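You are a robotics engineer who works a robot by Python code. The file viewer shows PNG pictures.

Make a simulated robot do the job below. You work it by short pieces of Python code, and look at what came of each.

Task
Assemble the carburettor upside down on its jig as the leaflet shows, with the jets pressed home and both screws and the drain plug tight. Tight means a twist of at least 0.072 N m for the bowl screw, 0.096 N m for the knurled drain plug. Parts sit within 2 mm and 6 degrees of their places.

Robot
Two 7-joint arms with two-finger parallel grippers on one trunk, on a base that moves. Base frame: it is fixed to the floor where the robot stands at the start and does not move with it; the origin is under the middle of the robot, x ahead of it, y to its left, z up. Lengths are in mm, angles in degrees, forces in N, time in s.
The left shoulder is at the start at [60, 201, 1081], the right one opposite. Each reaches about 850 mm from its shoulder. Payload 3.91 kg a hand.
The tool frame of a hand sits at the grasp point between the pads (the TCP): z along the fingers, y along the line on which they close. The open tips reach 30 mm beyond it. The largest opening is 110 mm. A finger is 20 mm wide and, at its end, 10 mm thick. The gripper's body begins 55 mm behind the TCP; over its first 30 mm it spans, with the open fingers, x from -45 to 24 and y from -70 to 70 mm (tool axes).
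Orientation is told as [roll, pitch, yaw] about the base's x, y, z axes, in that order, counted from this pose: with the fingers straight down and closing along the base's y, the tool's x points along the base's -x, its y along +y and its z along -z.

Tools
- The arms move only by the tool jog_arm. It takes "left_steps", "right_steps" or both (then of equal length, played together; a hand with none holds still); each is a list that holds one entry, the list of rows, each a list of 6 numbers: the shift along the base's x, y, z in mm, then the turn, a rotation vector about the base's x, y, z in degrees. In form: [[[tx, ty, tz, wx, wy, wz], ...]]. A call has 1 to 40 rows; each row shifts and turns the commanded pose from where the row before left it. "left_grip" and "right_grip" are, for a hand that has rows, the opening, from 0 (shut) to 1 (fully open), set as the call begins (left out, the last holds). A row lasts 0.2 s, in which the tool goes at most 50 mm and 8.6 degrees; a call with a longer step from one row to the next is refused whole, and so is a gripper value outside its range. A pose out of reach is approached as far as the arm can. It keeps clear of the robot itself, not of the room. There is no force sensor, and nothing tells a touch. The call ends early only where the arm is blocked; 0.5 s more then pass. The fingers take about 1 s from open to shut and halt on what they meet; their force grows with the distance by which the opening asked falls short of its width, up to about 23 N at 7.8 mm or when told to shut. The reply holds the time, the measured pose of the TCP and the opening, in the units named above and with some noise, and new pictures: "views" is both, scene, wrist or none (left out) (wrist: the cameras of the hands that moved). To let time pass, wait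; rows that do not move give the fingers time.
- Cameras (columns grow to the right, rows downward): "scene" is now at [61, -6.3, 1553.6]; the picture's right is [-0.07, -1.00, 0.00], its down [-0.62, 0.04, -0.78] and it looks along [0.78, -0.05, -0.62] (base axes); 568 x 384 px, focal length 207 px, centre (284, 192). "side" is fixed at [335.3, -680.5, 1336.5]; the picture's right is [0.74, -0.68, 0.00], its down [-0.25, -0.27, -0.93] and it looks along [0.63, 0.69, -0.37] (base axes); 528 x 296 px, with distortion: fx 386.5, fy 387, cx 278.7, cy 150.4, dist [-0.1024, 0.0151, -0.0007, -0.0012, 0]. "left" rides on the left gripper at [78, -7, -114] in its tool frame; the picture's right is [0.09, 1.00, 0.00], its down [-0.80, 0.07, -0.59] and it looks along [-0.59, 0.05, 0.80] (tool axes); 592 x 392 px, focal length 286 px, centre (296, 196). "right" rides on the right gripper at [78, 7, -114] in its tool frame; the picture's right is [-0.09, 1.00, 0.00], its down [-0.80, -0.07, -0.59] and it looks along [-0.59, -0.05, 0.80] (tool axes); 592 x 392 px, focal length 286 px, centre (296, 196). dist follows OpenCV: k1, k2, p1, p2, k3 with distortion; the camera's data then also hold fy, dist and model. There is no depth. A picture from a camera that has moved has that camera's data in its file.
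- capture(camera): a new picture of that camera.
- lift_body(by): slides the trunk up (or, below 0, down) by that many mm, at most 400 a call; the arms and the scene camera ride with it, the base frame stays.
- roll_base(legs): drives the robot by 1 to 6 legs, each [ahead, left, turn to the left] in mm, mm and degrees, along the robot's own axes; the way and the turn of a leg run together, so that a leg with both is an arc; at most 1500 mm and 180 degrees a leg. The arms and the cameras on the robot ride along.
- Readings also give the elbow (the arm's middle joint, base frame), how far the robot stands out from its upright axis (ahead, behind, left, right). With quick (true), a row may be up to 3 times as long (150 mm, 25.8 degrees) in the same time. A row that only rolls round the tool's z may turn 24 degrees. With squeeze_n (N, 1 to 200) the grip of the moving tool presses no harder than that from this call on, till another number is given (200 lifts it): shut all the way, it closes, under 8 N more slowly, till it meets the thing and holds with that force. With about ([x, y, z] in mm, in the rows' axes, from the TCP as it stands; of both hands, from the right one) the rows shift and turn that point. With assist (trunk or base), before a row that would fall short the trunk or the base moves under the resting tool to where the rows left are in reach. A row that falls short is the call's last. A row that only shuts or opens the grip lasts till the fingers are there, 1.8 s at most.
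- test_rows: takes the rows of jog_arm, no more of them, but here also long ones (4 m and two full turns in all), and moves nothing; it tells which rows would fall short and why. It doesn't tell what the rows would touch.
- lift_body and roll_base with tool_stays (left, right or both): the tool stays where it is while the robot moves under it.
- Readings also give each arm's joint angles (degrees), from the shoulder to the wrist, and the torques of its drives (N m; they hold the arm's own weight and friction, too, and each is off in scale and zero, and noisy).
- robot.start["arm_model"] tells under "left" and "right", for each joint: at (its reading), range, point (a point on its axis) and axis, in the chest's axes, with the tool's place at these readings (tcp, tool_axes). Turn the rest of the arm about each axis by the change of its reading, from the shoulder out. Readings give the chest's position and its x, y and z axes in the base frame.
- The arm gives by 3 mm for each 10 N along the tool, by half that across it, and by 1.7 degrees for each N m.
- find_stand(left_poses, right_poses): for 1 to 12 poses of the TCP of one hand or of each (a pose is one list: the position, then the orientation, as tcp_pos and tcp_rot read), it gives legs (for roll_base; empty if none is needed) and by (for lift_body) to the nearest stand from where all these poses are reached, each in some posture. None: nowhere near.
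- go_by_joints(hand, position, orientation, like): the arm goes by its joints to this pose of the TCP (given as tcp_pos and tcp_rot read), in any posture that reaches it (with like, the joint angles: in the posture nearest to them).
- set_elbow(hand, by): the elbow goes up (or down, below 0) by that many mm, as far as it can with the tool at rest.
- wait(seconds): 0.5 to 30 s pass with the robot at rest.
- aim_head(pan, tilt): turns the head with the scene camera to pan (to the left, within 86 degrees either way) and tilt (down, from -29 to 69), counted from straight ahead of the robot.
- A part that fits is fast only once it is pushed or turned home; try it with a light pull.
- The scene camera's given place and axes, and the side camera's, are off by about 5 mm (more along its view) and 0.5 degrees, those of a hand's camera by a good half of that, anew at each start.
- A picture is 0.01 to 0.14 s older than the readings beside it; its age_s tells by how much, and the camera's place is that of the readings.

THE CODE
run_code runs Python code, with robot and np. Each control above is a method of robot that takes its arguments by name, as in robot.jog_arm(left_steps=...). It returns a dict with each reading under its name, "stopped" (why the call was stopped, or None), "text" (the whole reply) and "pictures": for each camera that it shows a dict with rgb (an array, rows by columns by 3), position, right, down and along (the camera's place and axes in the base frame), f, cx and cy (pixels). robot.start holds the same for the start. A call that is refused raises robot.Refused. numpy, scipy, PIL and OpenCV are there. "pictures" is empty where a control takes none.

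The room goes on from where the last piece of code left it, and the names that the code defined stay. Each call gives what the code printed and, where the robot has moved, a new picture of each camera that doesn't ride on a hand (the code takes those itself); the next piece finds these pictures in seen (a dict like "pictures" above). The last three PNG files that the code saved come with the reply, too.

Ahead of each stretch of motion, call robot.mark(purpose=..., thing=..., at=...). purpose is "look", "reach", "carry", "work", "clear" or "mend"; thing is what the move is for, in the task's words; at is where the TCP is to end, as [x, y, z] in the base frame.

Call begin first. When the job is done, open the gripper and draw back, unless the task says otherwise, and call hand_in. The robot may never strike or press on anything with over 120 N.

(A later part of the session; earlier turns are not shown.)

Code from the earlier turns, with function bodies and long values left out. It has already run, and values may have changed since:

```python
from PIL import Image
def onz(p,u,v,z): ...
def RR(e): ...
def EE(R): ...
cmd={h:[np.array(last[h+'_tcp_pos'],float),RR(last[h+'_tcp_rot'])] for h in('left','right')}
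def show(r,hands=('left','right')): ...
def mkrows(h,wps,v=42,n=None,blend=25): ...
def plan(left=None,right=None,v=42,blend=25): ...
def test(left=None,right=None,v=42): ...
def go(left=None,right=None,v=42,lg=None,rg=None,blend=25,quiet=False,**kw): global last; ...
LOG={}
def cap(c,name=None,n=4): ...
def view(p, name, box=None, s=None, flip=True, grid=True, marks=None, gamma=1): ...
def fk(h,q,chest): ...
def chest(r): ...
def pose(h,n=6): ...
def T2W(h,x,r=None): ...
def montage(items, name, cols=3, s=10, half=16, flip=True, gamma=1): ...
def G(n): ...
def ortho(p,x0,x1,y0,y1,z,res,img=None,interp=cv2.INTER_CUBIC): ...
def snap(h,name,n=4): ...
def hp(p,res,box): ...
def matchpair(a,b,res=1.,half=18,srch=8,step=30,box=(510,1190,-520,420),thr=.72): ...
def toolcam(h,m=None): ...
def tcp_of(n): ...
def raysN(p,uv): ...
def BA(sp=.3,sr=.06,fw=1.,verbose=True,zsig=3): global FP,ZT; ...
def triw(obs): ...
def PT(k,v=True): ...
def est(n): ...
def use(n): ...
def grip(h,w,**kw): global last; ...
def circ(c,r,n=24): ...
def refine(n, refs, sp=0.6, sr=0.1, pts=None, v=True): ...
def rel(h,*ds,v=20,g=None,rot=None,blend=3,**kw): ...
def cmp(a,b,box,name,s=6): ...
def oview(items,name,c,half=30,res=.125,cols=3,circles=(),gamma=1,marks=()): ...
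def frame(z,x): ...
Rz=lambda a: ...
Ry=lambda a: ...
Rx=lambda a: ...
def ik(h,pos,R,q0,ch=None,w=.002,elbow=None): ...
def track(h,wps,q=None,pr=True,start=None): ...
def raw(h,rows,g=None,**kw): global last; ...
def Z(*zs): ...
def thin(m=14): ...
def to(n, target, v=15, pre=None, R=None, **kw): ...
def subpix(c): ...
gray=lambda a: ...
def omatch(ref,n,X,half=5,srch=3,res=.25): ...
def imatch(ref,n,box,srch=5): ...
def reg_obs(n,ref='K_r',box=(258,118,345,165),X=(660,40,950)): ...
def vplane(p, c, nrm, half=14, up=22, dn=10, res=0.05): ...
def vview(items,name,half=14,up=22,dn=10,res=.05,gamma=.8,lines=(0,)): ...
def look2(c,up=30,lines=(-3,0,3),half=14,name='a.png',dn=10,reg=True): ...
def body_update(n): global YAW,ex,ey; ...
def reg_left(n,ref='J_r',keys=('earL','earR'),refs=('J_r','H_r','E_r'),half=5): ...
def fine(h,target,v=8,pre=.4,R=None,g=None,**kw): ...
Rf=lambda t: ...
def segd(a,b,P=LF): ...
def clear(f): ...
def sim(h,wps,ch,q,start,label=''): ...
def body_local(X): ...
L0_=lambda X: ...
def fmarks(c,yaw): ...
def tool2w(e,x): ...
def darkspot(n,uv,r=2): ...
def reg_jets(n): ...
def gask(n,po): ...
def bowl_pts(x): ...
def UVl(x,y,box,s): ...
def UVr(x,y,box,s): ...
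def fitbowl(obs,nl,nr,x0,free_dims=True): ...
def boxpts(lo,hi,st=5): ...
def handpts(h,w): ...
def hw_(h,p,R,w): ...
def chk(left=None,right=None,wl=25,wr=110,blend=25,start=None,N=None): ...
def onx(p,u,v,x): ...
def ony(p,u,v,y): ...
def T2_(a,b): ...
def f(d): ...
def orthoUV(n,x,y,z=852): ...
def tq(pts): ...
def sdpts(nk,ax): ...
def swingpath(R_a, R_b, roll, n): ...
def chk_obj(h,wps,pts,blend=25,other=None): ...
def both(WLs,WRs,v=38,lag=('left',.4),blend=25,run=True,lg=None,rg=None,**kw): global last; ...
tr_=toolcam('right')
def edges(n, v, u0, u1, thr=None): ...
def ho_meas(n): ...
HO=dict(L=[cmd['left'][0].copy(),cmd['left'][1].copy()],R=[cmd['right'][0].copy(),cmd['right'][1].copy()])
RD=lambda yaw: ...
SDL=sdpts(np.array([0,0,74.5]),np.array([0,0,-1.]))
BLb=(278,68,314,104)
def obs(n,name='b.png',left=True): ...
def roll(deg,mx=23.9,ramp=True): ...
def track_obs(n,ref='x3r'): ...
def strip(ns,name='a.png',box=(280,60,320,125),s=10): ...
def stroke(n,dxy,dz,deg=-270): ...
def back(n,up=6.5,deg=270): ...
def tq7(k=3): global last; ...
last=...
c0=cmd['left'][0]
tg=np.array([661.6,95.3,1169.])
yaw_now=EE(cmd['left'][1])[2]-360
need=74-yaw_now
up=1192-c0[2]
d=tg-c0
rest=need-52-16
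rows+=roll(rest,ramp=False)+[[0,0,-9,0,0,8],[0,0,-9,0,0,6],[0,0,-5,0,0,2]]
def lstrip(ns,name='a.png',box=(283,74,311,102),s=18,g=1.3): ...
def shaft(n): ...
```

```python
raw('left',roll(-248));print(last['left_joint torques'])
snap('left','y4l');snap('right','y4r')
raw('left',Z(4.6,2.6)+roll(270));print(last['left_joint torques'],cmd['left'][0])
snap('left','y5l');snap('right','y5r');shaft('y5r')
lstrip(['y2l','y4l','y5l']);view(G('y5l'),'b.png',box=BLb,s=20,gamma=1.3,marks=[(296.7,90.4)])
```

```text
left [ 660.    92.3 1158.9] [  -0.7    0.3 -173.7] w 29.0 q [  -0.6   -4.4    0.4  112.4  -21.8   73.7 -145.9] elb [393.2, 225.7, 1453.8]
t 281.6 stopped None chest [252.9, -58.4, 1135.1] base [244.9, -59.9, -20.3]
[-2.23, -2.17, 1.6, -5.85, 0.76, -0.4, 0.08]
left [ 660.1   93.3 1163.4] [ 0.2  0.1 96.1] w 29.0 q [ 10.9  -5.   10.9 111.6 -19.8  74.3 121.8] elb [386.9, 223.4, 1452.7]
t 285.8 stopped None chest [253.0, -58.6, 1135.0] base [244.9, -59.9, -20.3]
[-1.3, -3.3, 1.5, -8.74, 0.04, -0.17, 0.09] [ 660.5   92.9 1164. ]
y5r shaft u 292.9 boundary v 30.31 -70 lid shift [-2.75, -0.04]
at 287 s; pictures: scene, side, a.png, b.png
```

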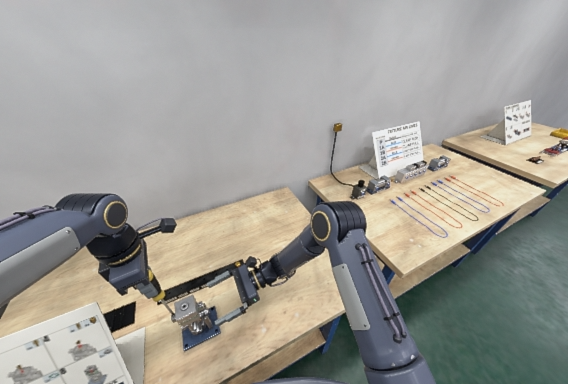

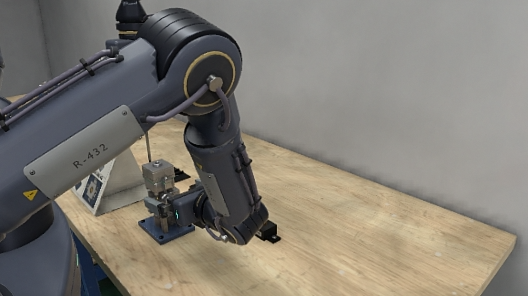

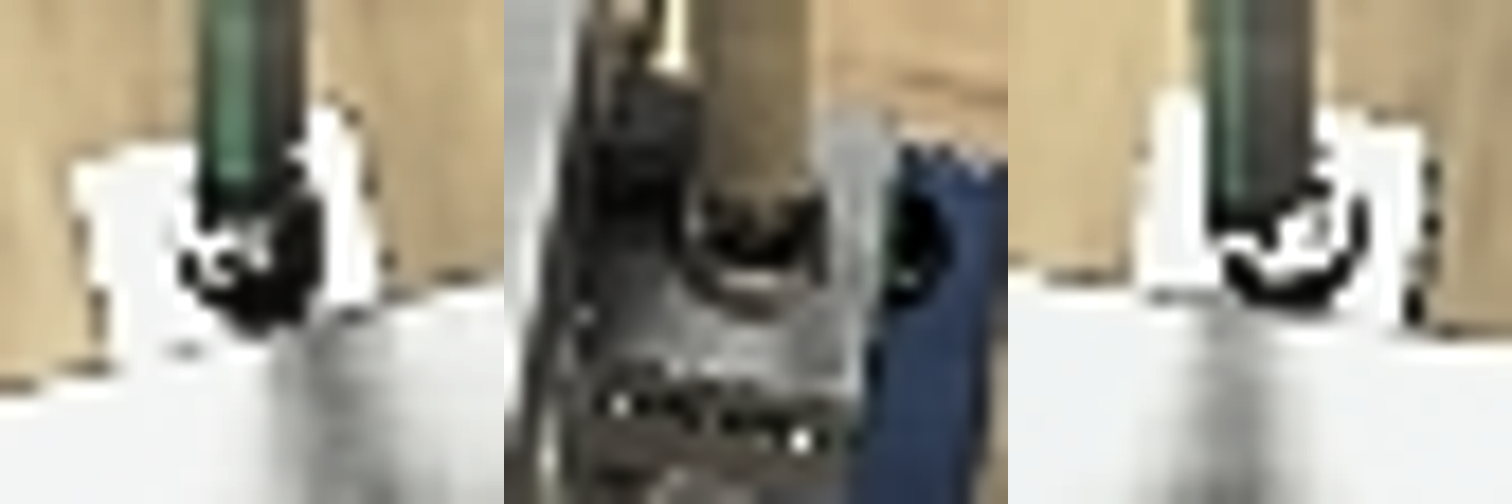

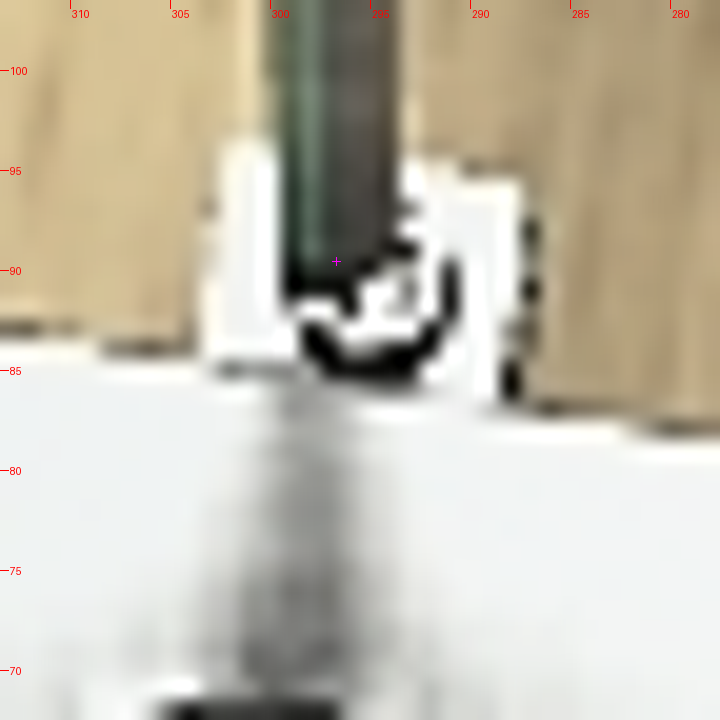

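```python
def strokeL(n,dxy,dz,deg=-270):
    raw('left',[[dxy[0],dxy[1],dz*.1,0,0,0]]+Z(dz*.36,dz*.36,dz*.18)+roll(deg))
    snap('left',n+'l');snap('right',n+'r');print('tq',last['left_joint torques'],'cmd',cmd['left'][0]);shaft(n+'r')
def backL(n,up=7):
    raw('left',Z(up*.63,up*.37)+roll(270));snap('right',n+'r');snap('left',n+'l');print('tq',last['left_joint torques']);shaft(n+'r')
    view(G(n+'l'),'b.png',box=BLb,s=20,gamma=1.3,marks=[(296.6,88.6)]);print('ear vs y5',imatch('y5l',n+'l',(283,76,293,98)),imatch('y5l',n+'l',(300,76,310,98)))
strokeL('y6',(1.5,.7),-7.3)
backL('y7')
lstrip(['y4l','y6l','y5l','y7l'],s=14)
```

```text
left [ 662.3   93.7 1158.2] [  -0.7   -0.1 -173.9] w 29.0 q [  -1.2   -4.1   -0.7  112.   -21.6   73.8 -146.7] elb [393.1, 227.3, 1453.3]
t 292.5 stopped None chest [252.8, -58.5, 1135.0] base [244.9, -59.9, -20.3]
tq [-2.04, -2.84, 1.52, -7.22, 0.37, -1.01, 0.02] cmd [ 662.    93.6 1156.7]
y6r shaft u 296.74 boundary v 17.92 -11 lid shift [-0.37, -0.0]
left [ 661.7   93.3 1162.7] [ 0.   0.1 96.1] w 29.0 q [  9.9  -4.8   9.9 111.5 -20.1  74.  121.8] elb [388.5, 223.6, 1456.1]
t 296.9 stopped None chest [252.4, -58.6, 1136.2] base [244.9, -59.9, -20.3]
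tq [-1.3, -3.73, 1.25, -8.26, 0.1, 0.0, 0.09]
y7r shaft u 296.76 boundary v 30.56 -64 lid shift [5.0, -1.0]
ear vs y5 (array([ 1.9, -0.2]), np.float32(0.589454)) (array([2.2, 0. ]), np.float32(0.89615864))
at 297 s; pictures: scene, side, b.png, a.png
```

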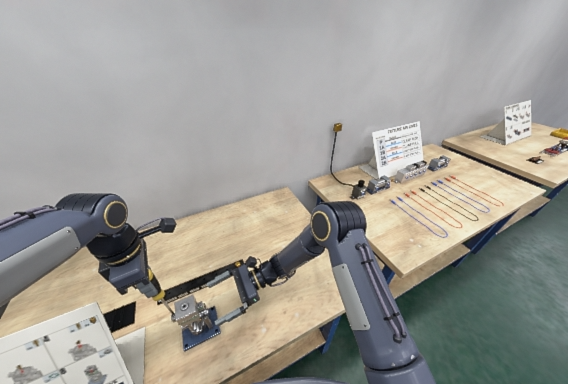

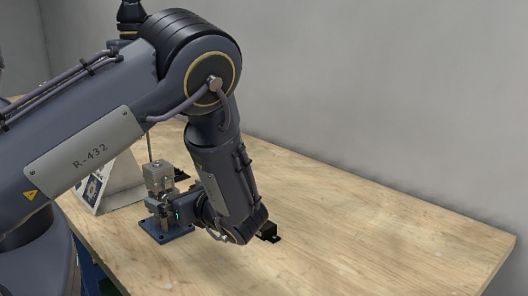

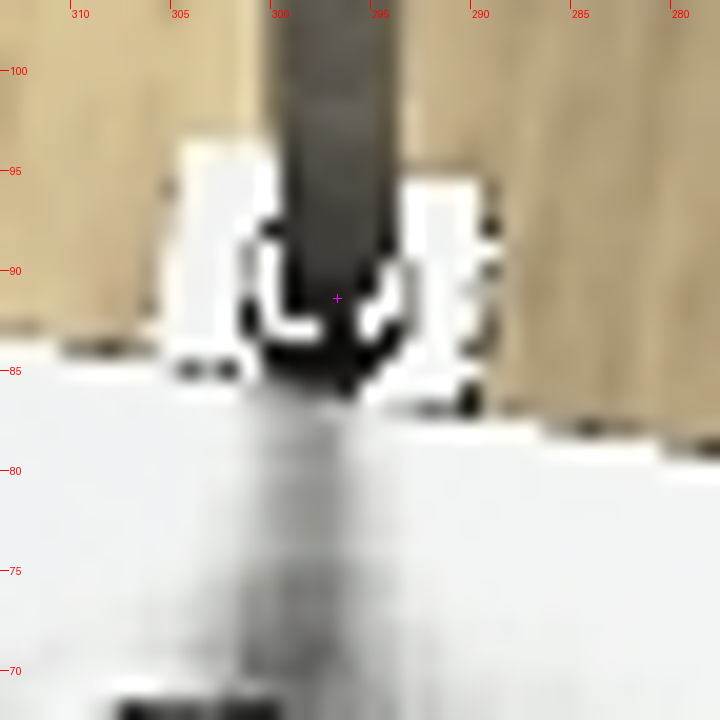

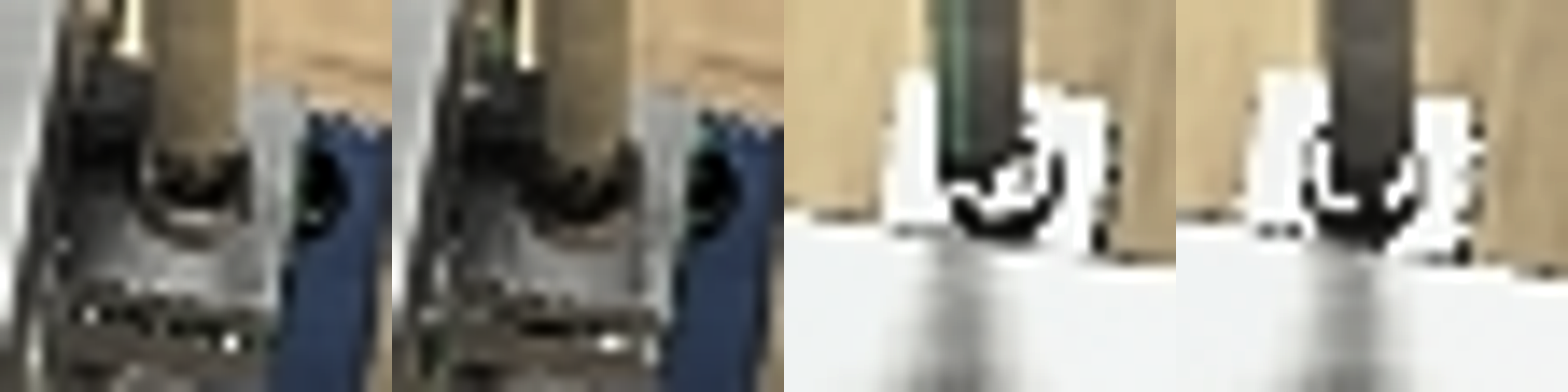

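```python
strokeL('y8',(-.2,1.2),-7.6)
backL('y9')
lstrip(['y6l','y8l','y7l','y9l'],s=14)
```

```text
left [ 661.5   94.6 1155.3] [  -0.4   -0.1 -174. ] w 29.0 q [  -2.1   -4.3   -1.8  112.3  -21.5   73.5 -147.1] elb [393.1, 226.7, 1450.2]
t 300.7 stopped None chest [252.1, -58.5, 1136.3] base [244.9, -59.9, -20.3]
tq [-1.68, -2.35, 1.29, -5.8, 0.38, -0.4, 0.03] cmd [ 661.8   94.8 1156.1]
y8r shaft u 296.05 boundary v 21.44 -12 lid shift [-2.59, -0.02]
left [ 660.9   94.8 1160.9] [ 0.3  0.  96. ] w 29.0 q [  9.9  -4.7   9.4 111.3 -19.9  74.2 121.4] elb [388.8, 221.0, 1455.0]
t 305.1 stopped None chest [252.3, -58.5, 1136.2] base [244.9, -59.9, -20.3]
tq [-1.71, -3.92, 1.38, -8.53, 0.02, 0.02, 0.02]
y9r shaft u 295.61 boundary v 30.82 -72 lid shift [-2.86, -0.02]
ear vs y5 (array([ 1. , -1.2]), np.float32(0.7179496)) (array([ 1.4, -1.1]), np.float32(0.8044441))
at 305 s; pictures: scene, side, b.png, a.png
```

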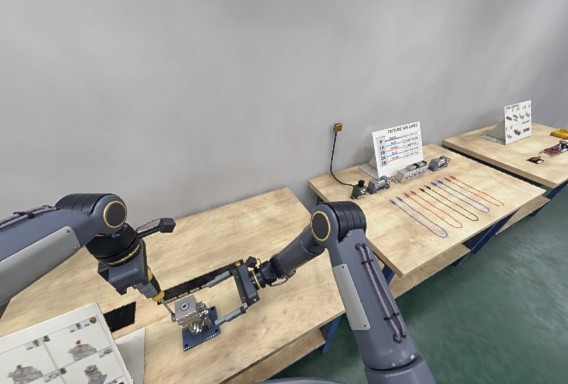

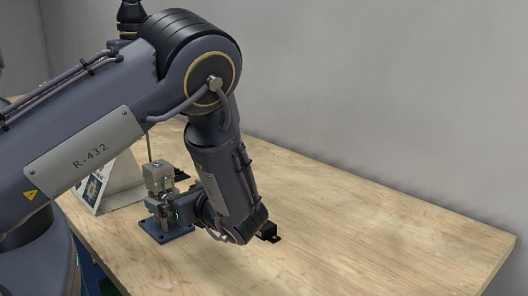

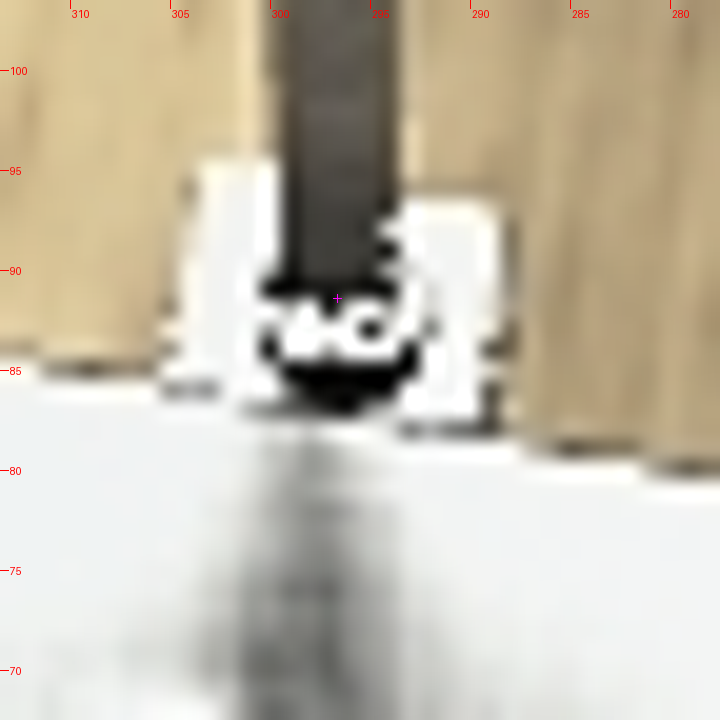

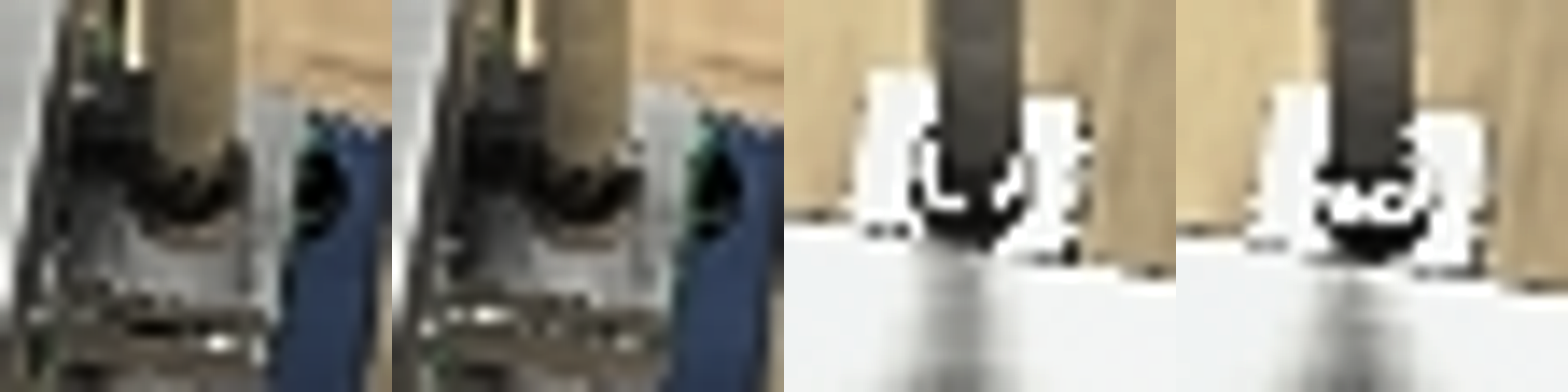

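```python
strokeL('y10',(.1,.3),-7.5)
backL('y11')
lstrip(['y8l','y10l','y9l','y11l'],s=14)
```

```text
left [ 660.7   94.2 1155.1] [   0.     0.1 -174.1] w 29.0 q [  -2.1   -4.6   -2.1  112.5  -21.4   73.2 -147.4] elb [393.4, 228.1, 1452.5]
t 309.0 stopped None chest [251.9, -58.4, 1136.3] base [244.9, -59.9, -20.3]
tq [-1.77, -2.47, 1.55, -7.11, 0.15, -0.66, 0.13] cmd [ 661.9   95.1 1155.6]
y10r shaft u 295.95 boundary v 11.82 -14 lid shift [-2.09, -0.02]
left [ 660.2   94.2 1160.3] [-0.2  0.2 95.9] w 29.0 q [  9.4  -5.    9.  111.8 -20.1  73.7 121.4] elb [388.3, 223.6, 1454.6]
t 313.3 stopped None chest [252.3, -58.5, 1136.2] base [244.9, -59.9, -20.3]
tq [-1.83, -3.26, 1.44, -8.22, -0.01, -0.03, 0.03]
y11r shaft u 296.49 boundary v 31.88 -64 lid shift [-2.53, -0.05]
ear vs y5 (array([ 1.7, -2. ]), np.float32(0.58118033)) (array([ 1.8, -1.1]), np.float32(0.84189683))
at 313 s; pictures: scene, side, b.png, a.png
```

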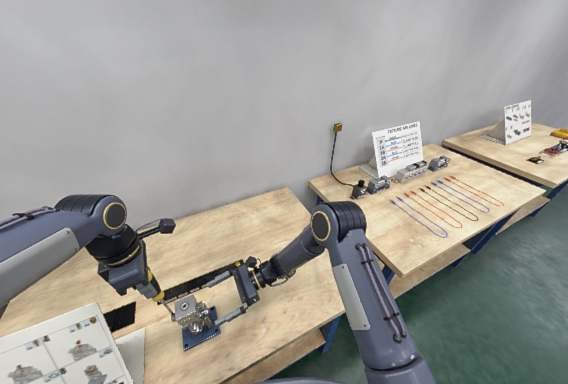

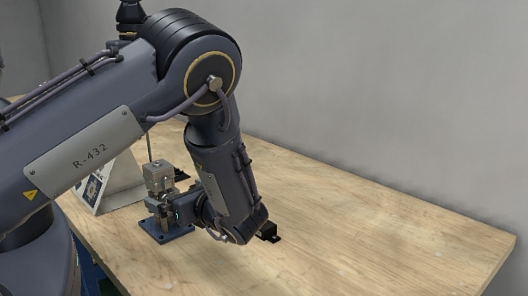

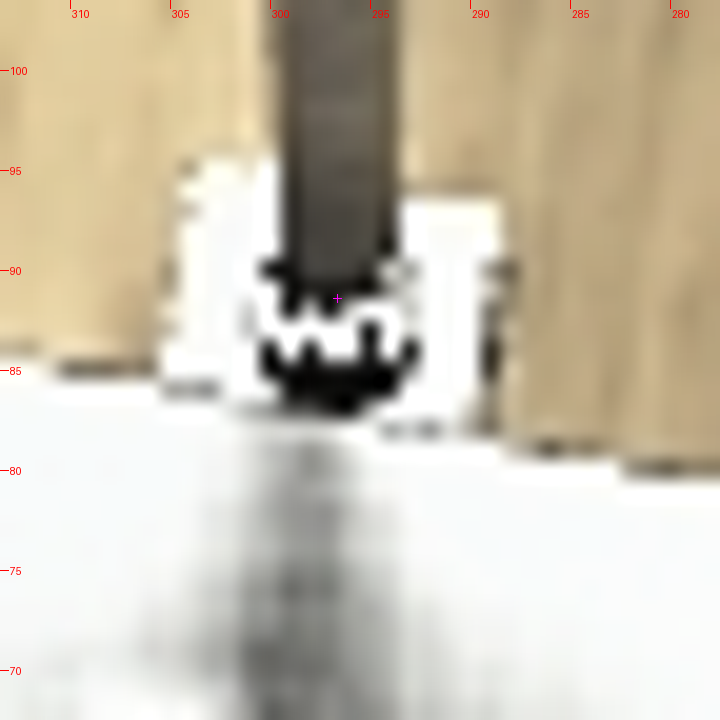

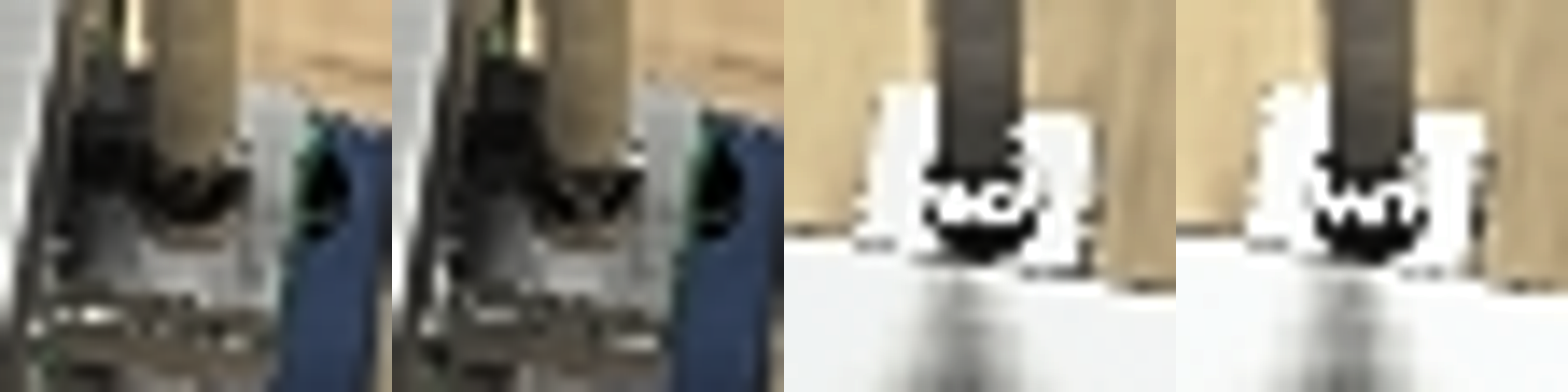

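```python
strokeL('y12',(0,.1),-7.7,deg=-150)
if last['left_joint torques'][6]>-.04:
    raw('left',roll(-120));print(last['left_joint torques']);snap('left','y13l');snap('right','y13r')
    if last['left_joint torques'][6]>-.03:
        backL('y14');lstrip(['y10l','y13l','y11l','y14l'],s=14)
```

```text
left [ 661.4   95.5 1154.5] [ -0.1   0.1 -53.6] w 29.0 q [  3.   -4.5   2.5 112.4 -20.8  73.  -27.6] elb [390.5, 226.5, 1452.5]
t 316.1 stopped None chest [251.9, -58.5, 1136.3] base [244.9, -59.9, -20.3]
tq [-1.61, -1.94, 0.95, -6.93, -0.01, -0.43, 0.06] cmd [ 661.9   95.2 1154.9]
y12r shaft u 296.21 boundary v 17.66 -9 lid shift [5.0, -1.0]
left [ 660.9   95.2 1155.2] [   0.    -0.1 -174.2] w 29.0 q [  -2.3   -4.4   -2.4  112.4  -21.2   73.2 -147.7] elb [392.0, 226.5, 1452.7]
t 318.7 stopped None chest [252.3, -58.4, 1136.3] base [244.9, -59.9, -20.3]
[-1.74, -2.1, 1.65, -7.09, 0.3, -0.33, 0.14]
left [ 662.1   94.1 1161.1] [ 0.3 -0.1 96. ] w 29.0 q [  9.1  -4.6   8.7 111.5 -20.1  74.  121.5] elb [390.7, 221.9, 1451.9]
t 322.9 stopped None chest [252.4, -58.5, 1136.2] base [244.9, -59.9, -20.3]
tq [-1.23, -3.9, 1.32, -8.59, 0.07, 0.09, 0.09]
y14r shaft u 295.66 boundary v 32.77 -67 lid shift [-3.38, -0.04]
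ear vs y5 (array([ 1. , -1.5]), np.float32(0.73521173)) (array([ 1.4, -1. ]), np.float32(0.83317596))
at 323 s; pictures: scene, side, b.png, a.png
```

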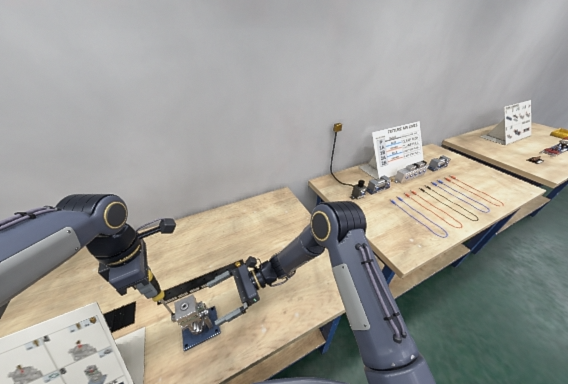

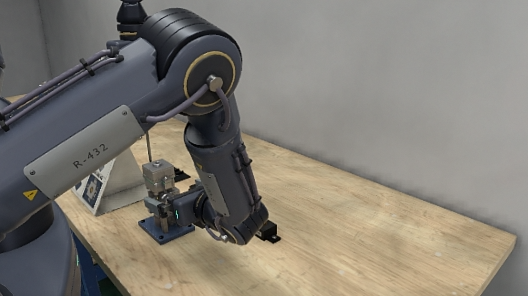

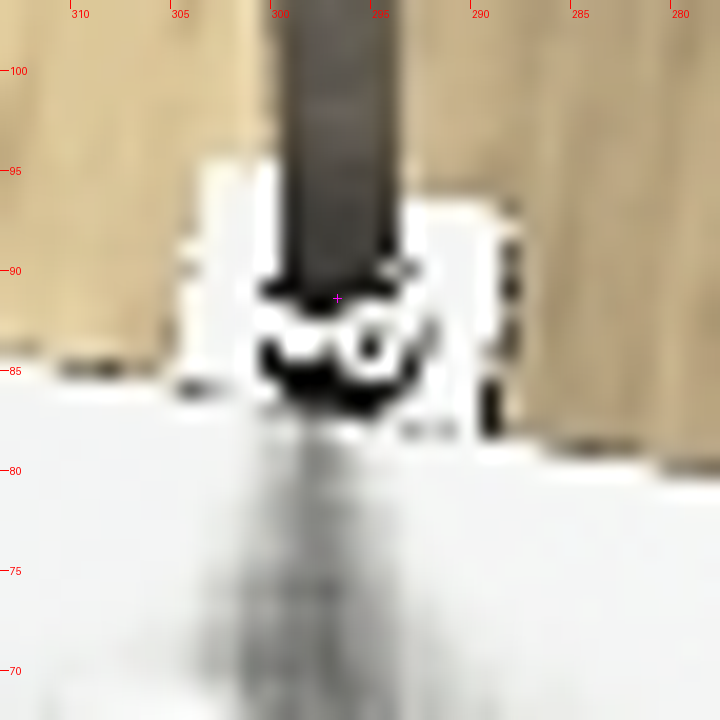

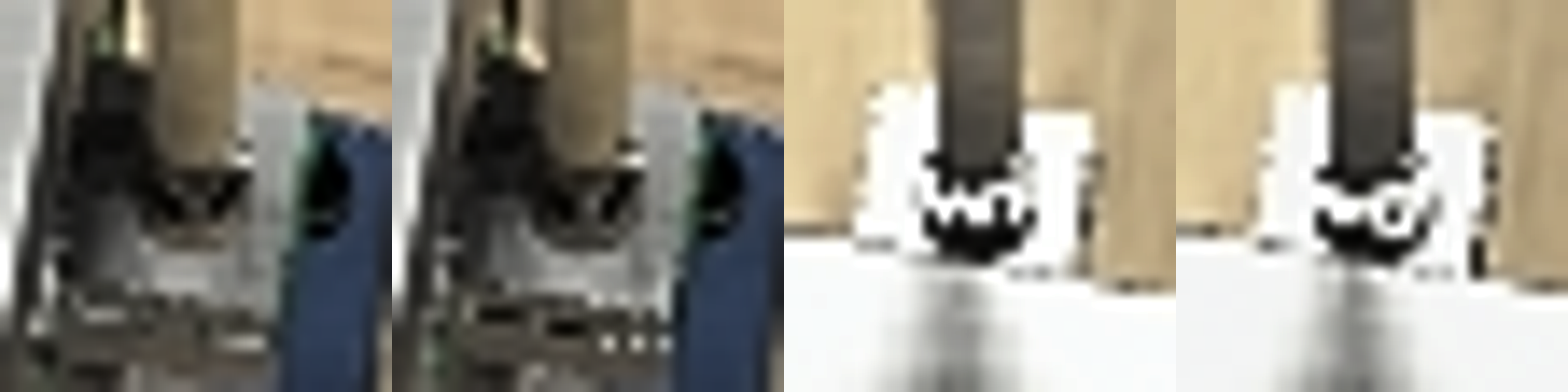

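```python
strokeL('y15',(.2,0),-8.0,deg=-126)
tot=126;V=[(tot,last['left_joint torques'][6])]
while tot<268 and V[-1][1]>-.11:
    r=robot.jog_arm(left_steps=[[[0,0,0,0,0,-11.],[0,0,0,0,0,-7.]]]);last=r;tot+=18;cmd['left'][1]=Rz(-18)@cmd['left'][1]
    V.append((tot,r['left_joint torques'][6]));print(tot,r['t'],r['left_tcp_pos'],r['left_tcp_rot'],r['left_joint torques'],r['left_gripper_width'])
snap('left','y16l');snap('right','y16r');print(V)
strip(['y14r','y15r','y16r'],box=(250,15,350,145),s=5);view(G('y16l'),'b.png',box=(266,56,326,116),s=12)
```

```text
left [ 661.1   93.  1154.9] [  0.1   0.2 -29.6] w 29.0 q [  3.9  -4.5   3.6 112.6 -20.9  72.9  -3.4] elb [390.4, 227.9, 1452.5]
t 325.4 stopped None chest [252.3, -60.2, 1135.8] base [244.9, -59.9, -20.3]
tq [-1.48, -2.46, 1.13, -6.28, -0.06, -0.61, -0.05] cmd [ 662.1   95.2 1153.9]
y15r shaft u 296.15 boundary v 11.98 -11 lid shift [-2.79, -0.08]
144 326.2 [661.3, 92.9, 1154.9] [0.1, 0.2, -47.5] [-1.56, -1.94, 1.11, -6.82, -0.04, -0.4, -0.05] 29.0
162 327.2 [660.6, 94.4, 1156.2] [-0.1, 0.3, -65.8] [-1.02, -2.47, 1.01, -6.34, 0.01, -0.65, -0.04] 29.0
180 328.1 [660.6, 94.6, 1156.2] [-0.1, 0.3, -83.7] [-1.22, -2.4, 1.3, -6.22, 0.23, -0.75, -0.07] 29.0
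198 328.8 [660.7, 94.1, 1155.2] [0.0, 0.2, -101.7] [-1.93, -1.56, 1.54, -6.21, 0.05, -0.43, -0.15] 29.0
[(126, -0.05), (144, -0.05), (162, -0.04), (180, -0.07), (198, -0.15)]
at 329 s; pictures: scene, side, a.png, b.png
```

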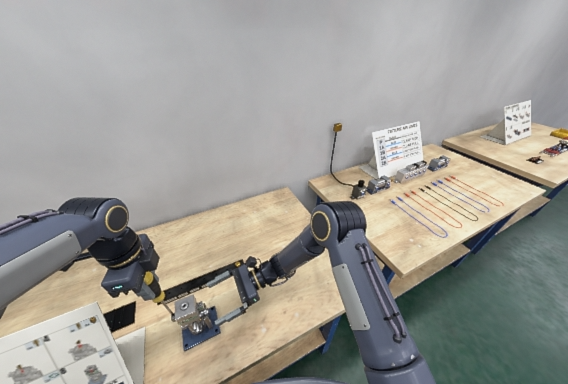

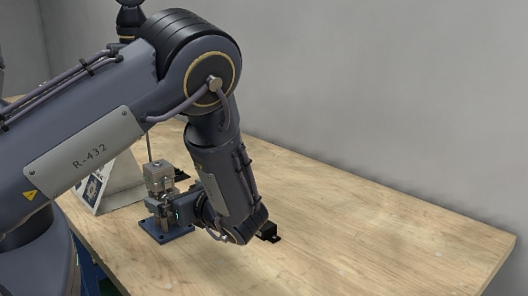

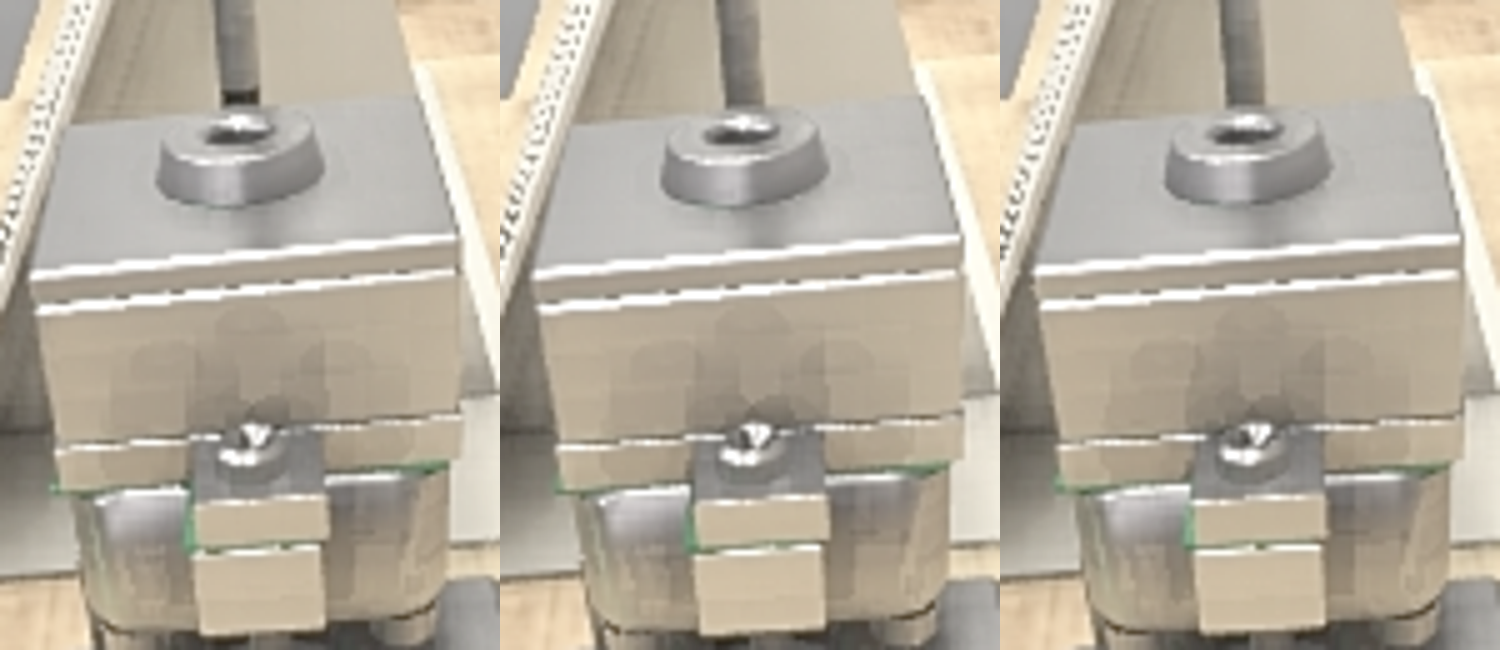

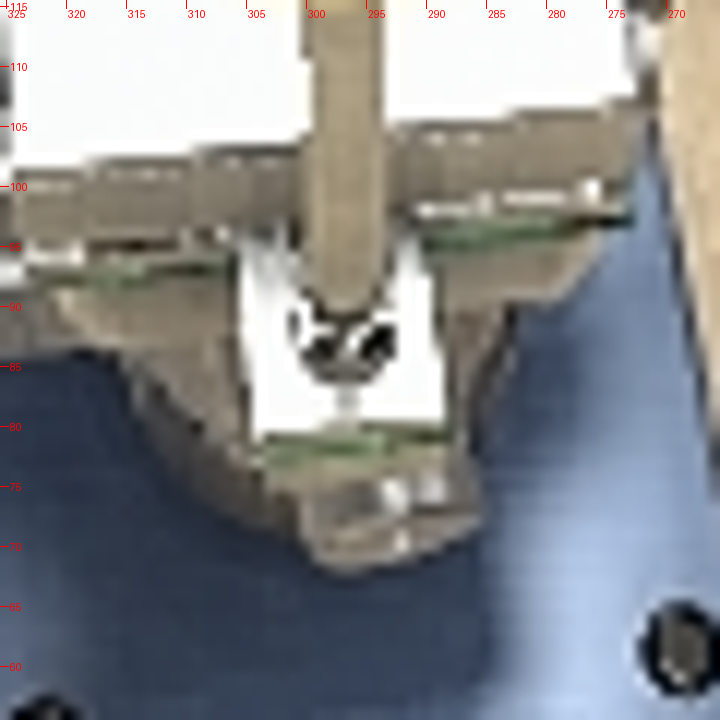

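```python
robot.mark(purpose="clear",thing="bowl screw",at=[662,95,1190])
raw('left',[[0,0,1.5,0,0,1.2]]+Z(3,4,5))
snap('left','y17l');view(G('y17l'),'c.png',box=(266,56,326,116),s=12)
robot.mark(purpose="carry",thing="screwdriver",at=[float(x) for x in HO['L'][0]])
PL,RLh=HO['L'];c0=cmd['left'][0];print(PL,EE(RLh),c0,EE(cmd['left'][1]))
WL=[([662,92,1200],RD(-85)),([662,-22,1200],RD(-25)),(PL+[1.5,0,100],RLh),(PL+[0,0,0],None)]
WR=[(HO['R'][0],HO['R'][1])]
chk_obj('left',WL,SDL,blend=20);chk(left=WL,right=WR,wl=30,wr=110,blend=20)
a=plan(left=WL,v=34,blend=20)['left'];n=len(a[0]);b=mkrows('right',WR,20,None,20);rr=b[0]+[[0.]*6]*(n-len(b[0]))
print(n,len(b[0]),robot.test_rows(left_steps=[a[0]],right_steps=[rr])['text'])
```

```text
left [ 661.    94.1 1166.4] [  -0.2   -0.3 -100.8] w 29.0 q [  0.6  -5.1   1.  111.  -20.4  75.1 -74.7] elb [389.5, 226.2, 1451.6]
t 330.0 stopped None chest [252.8, -60.1, 1135.7] base [244.9, -59.9, -20.3]
[ 663.1  -27.4 1045. ] [-0.5  1.5  1.3] [ 662.1   95.2 1167.4] [   0.     0.  -100.8]
obj {'bowl': (5.4, 0.03), 'boss': (19.3, 0.22), 'ears': (13.4, 0.0), 'jig': (22.4, 1.0), 'plate': (27.1, 1.0), 'bench': (28.2, 1.0)}
{'rbowl': (45.0, 0.0), 'rears': (48.9, 0.0), 'rjig': (15.2, 0.0), 'hands': (37.6, 1.0), 'lbowl': (40.4, 1.0), 'lboss': (55.2, 1.0), 'lears': (42.8, 1.0), 'ljig': (53.1, 1.0)}
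22 5 every row is in reach
at 330 s; pictures: scene, side, c.png
```

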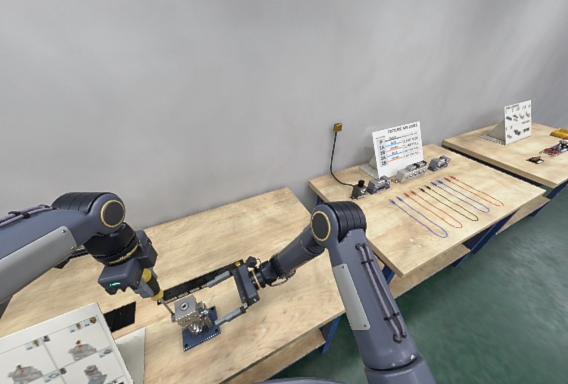

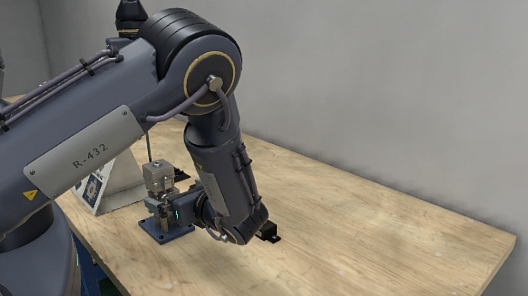

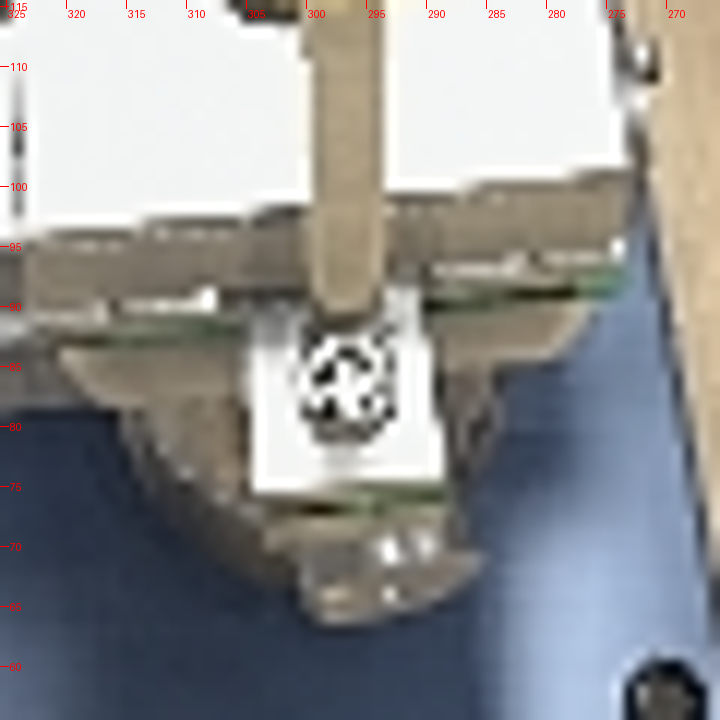

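```python
WL=[([662,96,1202],RD(-85)),([662,-22,1200],RD(-25)),(PL+[1.5,0,100],RLh),(PL+[0,0,0],None)]
both(WL,WR,v=32,lag=('right',.1),blend=18) if False else None
a=mkrows('left',WL,32,None,18);n=len(a[0]);b=mkrows('right',WR,8,None,20);rr=b[0]+[[0.]*6]*(n-len(b[0]));print(n,len(b[0]))
r=robot.jog_arm(left_steps=[a[0]],right_steps=[rr]);last=r;cmd['left']=a[1];cmd['right']=b[1];show(r,['left','right']);print(r['stopped'])
snap('left','z1l');snap('right','z1r')
view(G('z1l'),'a.png',box=(200,40,400,240),s=5);view(G('z1r'),'b.png',box=(150,0,450,250),s=4,flip=False)
for v,a_,b_,z in((45,(250,265),(312,326),-11),(110,(258,272),(312,326),-11),(195,(270,284),(313,326),-6),(228,(275,288),(314,328),16.6)):
    for nm in('w5r','z1r'):
        u=edges(nm,v,a_,b_);A=[onz(tr_,x,v,z) for x in u];c=(A[0]+A[1])/2;print(nm,v,np.round(u,2),np.round(c,2).tolist(),round(A[1][1]-A[0][1],1))
```

```text
23 9
left [ 662.3  -30.5 1044.4] [-0.3  1.7  1.3] w 29.0 q [ -2.2  18.9  11.4 117.  -27.7  53.9  53.3] elb [512.9, 170.0, 1436.6]
right [ 662.1  -45.4 1018. ] [  2.2  89.8 -86.3] w 110.0 q [-15.7  67.3   0.7  94.1  77.1  73.9  26.9] elb [531.7, -338.2, 1287.0]
t 335.2 stopped None chest [253.2, -58.3, 1135.6] base [244.9, -59.9, -20.3]
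None
w5r 45 [256.4 319.5] [67.95, 2.24, -11.0] 21.0
z1r 45 [256.7 320.9] [67.93, 2.52, -11.0] 21.4
w5r 110 [260.3 320. ] [45.89, 0.75, -11.0] 22.6
z1r 110 [260.6 321.6] [45.85, 1.13, -11.0] 23.1
w5r 195 [274.7 324.9] [2.04, 0.95, -6.0] 24.3
z1r 195 [274.3 326.2] [2.02, 1.16, -6.0] 25.1
w5r 228 [279.1 323.2] [-40.41, -1.49, 16.6] 28.0
z1r 228 [281.6 323.8] [-40.49, -0.49, 16.6] 26.7
at 335 s; pictures: scene, side, a.png, b.png
```

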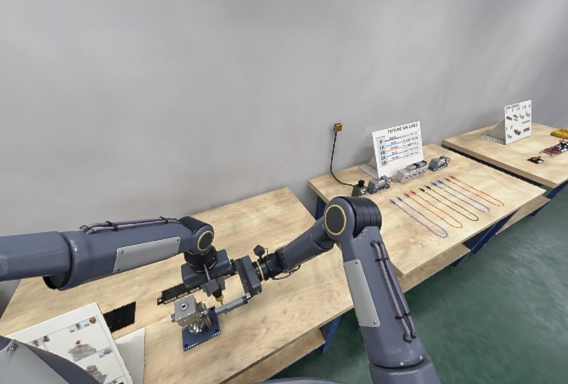

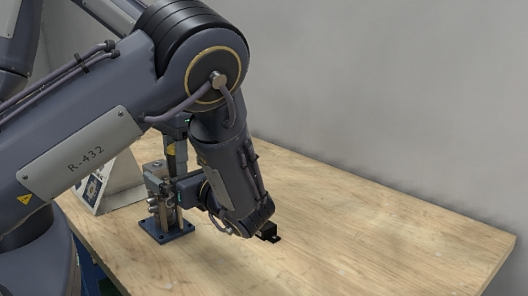

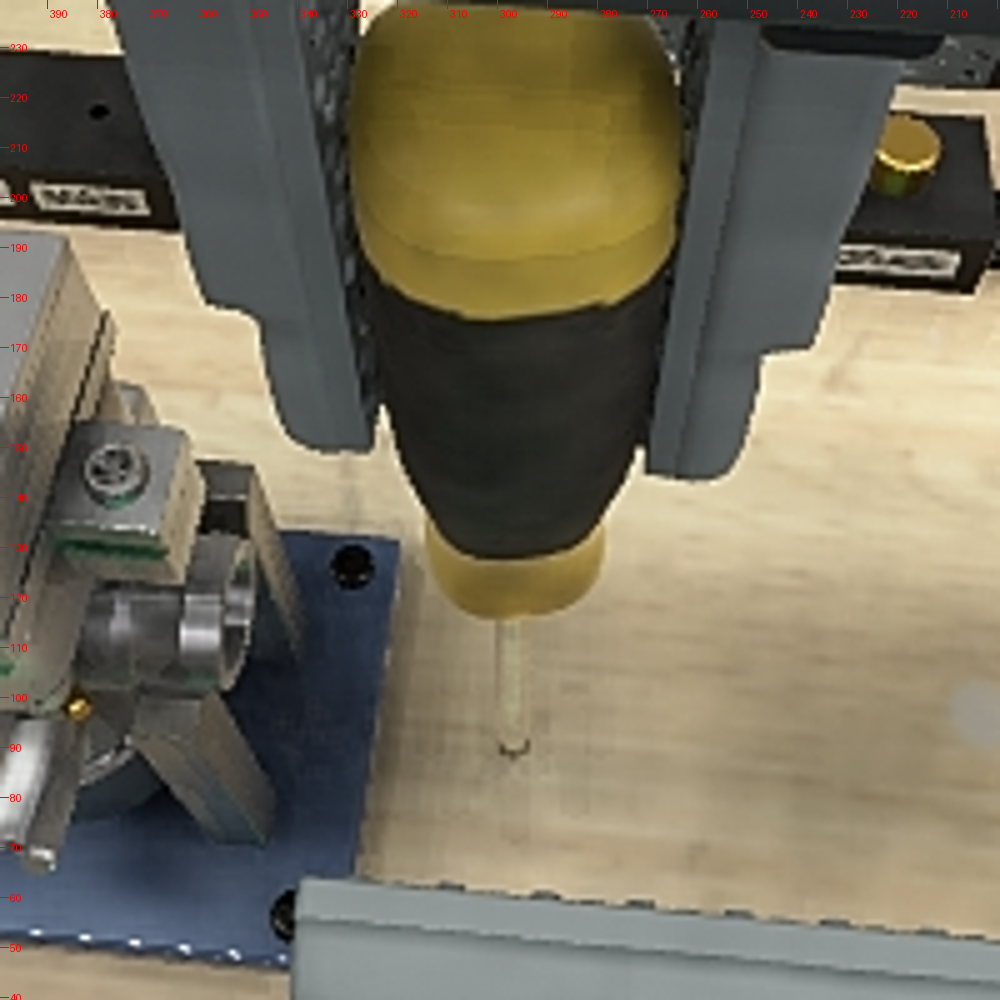

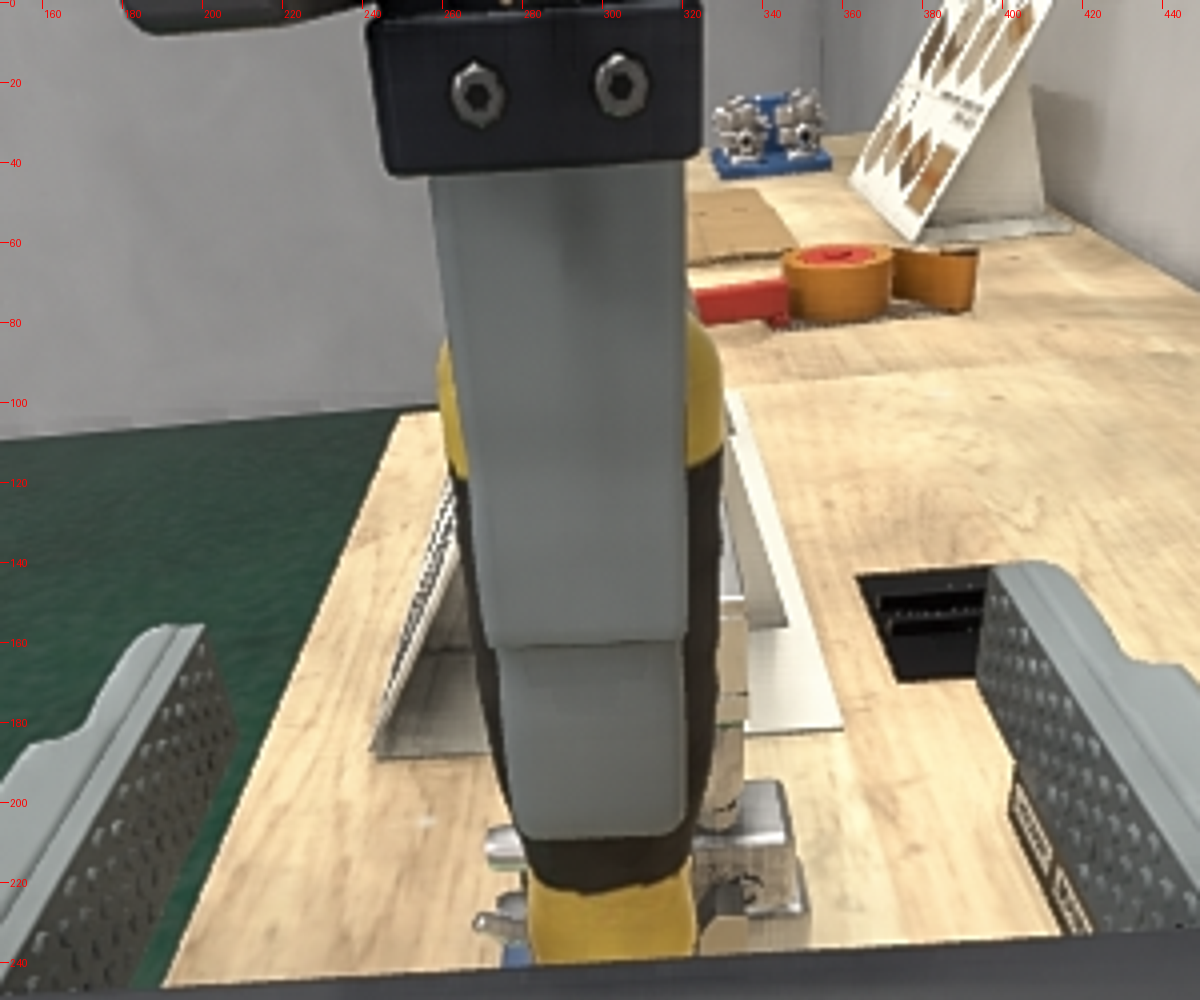

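```python
robot.mark(purpose="reach",thing="screwdriver",at=[661.8,-47.5,1017])
raw('right',[[.2,-1.3,0,0,0,0],[.1,-1.0,0,0,0,0]]+Z(0,0,0,0,0),g=0)
print(last['right_gripper_width'])
if last['right_gripper_width']>34: grip('right',0)
snap('right','z2r')
robot.mark(purpose="clear",thing="screwdriver",at=[740,30,1125])
grip('left',44)
c0=cmd['left'][0]
WL=[(c0+[2,0,80],None),([745,35,1135],RD(35))]
chk(left=WL,wl=44,wr=33,blend=10)
go(left=WL,v=30,blend=10)
snap('right','z3r');snap('left','z3l')
view(G('z3r'),'a.png',box=(220,40,380,250),s=4);view(G('u4r'),'b.png',box=(220,40,380,250),s=4);view(G('z3l'),'c.png',s=2)
```

```text
right [ 661.4  -47.9 1019.6] [149.5  89.9  60.6] w 32.9 q [-15.4  67.2   0.8  94.3  77.2  73.9  26.6] elb [529.4, -344.5, 1288.8]
t 336.8 stopped None chest [253.2, -58.3, 1135.6] base [244.9, -59.9, -20.3]
32.9
left [ 662.7  -30.1 1044.7] [-0.4  1.7  1.3] w 44.1 q [ -2.   18.8  11.4 117.  -27.6  53.9  53.1] elb [512.9, 170.0, 1436.6]
t 337.6 stopped None chest [253.2, -58.3, 1135.6] base [244.9, -59.9, -20.3]
{'lbowl': (34.0, 0.0), 'lboss': (48.3, 0.0), 'lears': (39.7, 0.0), 'ljig': (52.5, 0.0), 'hands': (5.2, 0.04)}
left [ 743.    36.8 1132.9] [ 0.2 -0.1 34.9] w 44.1 q [  1.2  13.6   4.7  98.6 -22.7  70.6  66.7] elb [490.9, 188.2, 1444.3]
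t 340.3 stopped None chest [253.3, -58.1, 1135.6] base [244.9, -59.9, -20.3]
 err [-2.   1.8 -2.1]
at 340 s; pictures: scene, side, a.png, b.png, c.png
```

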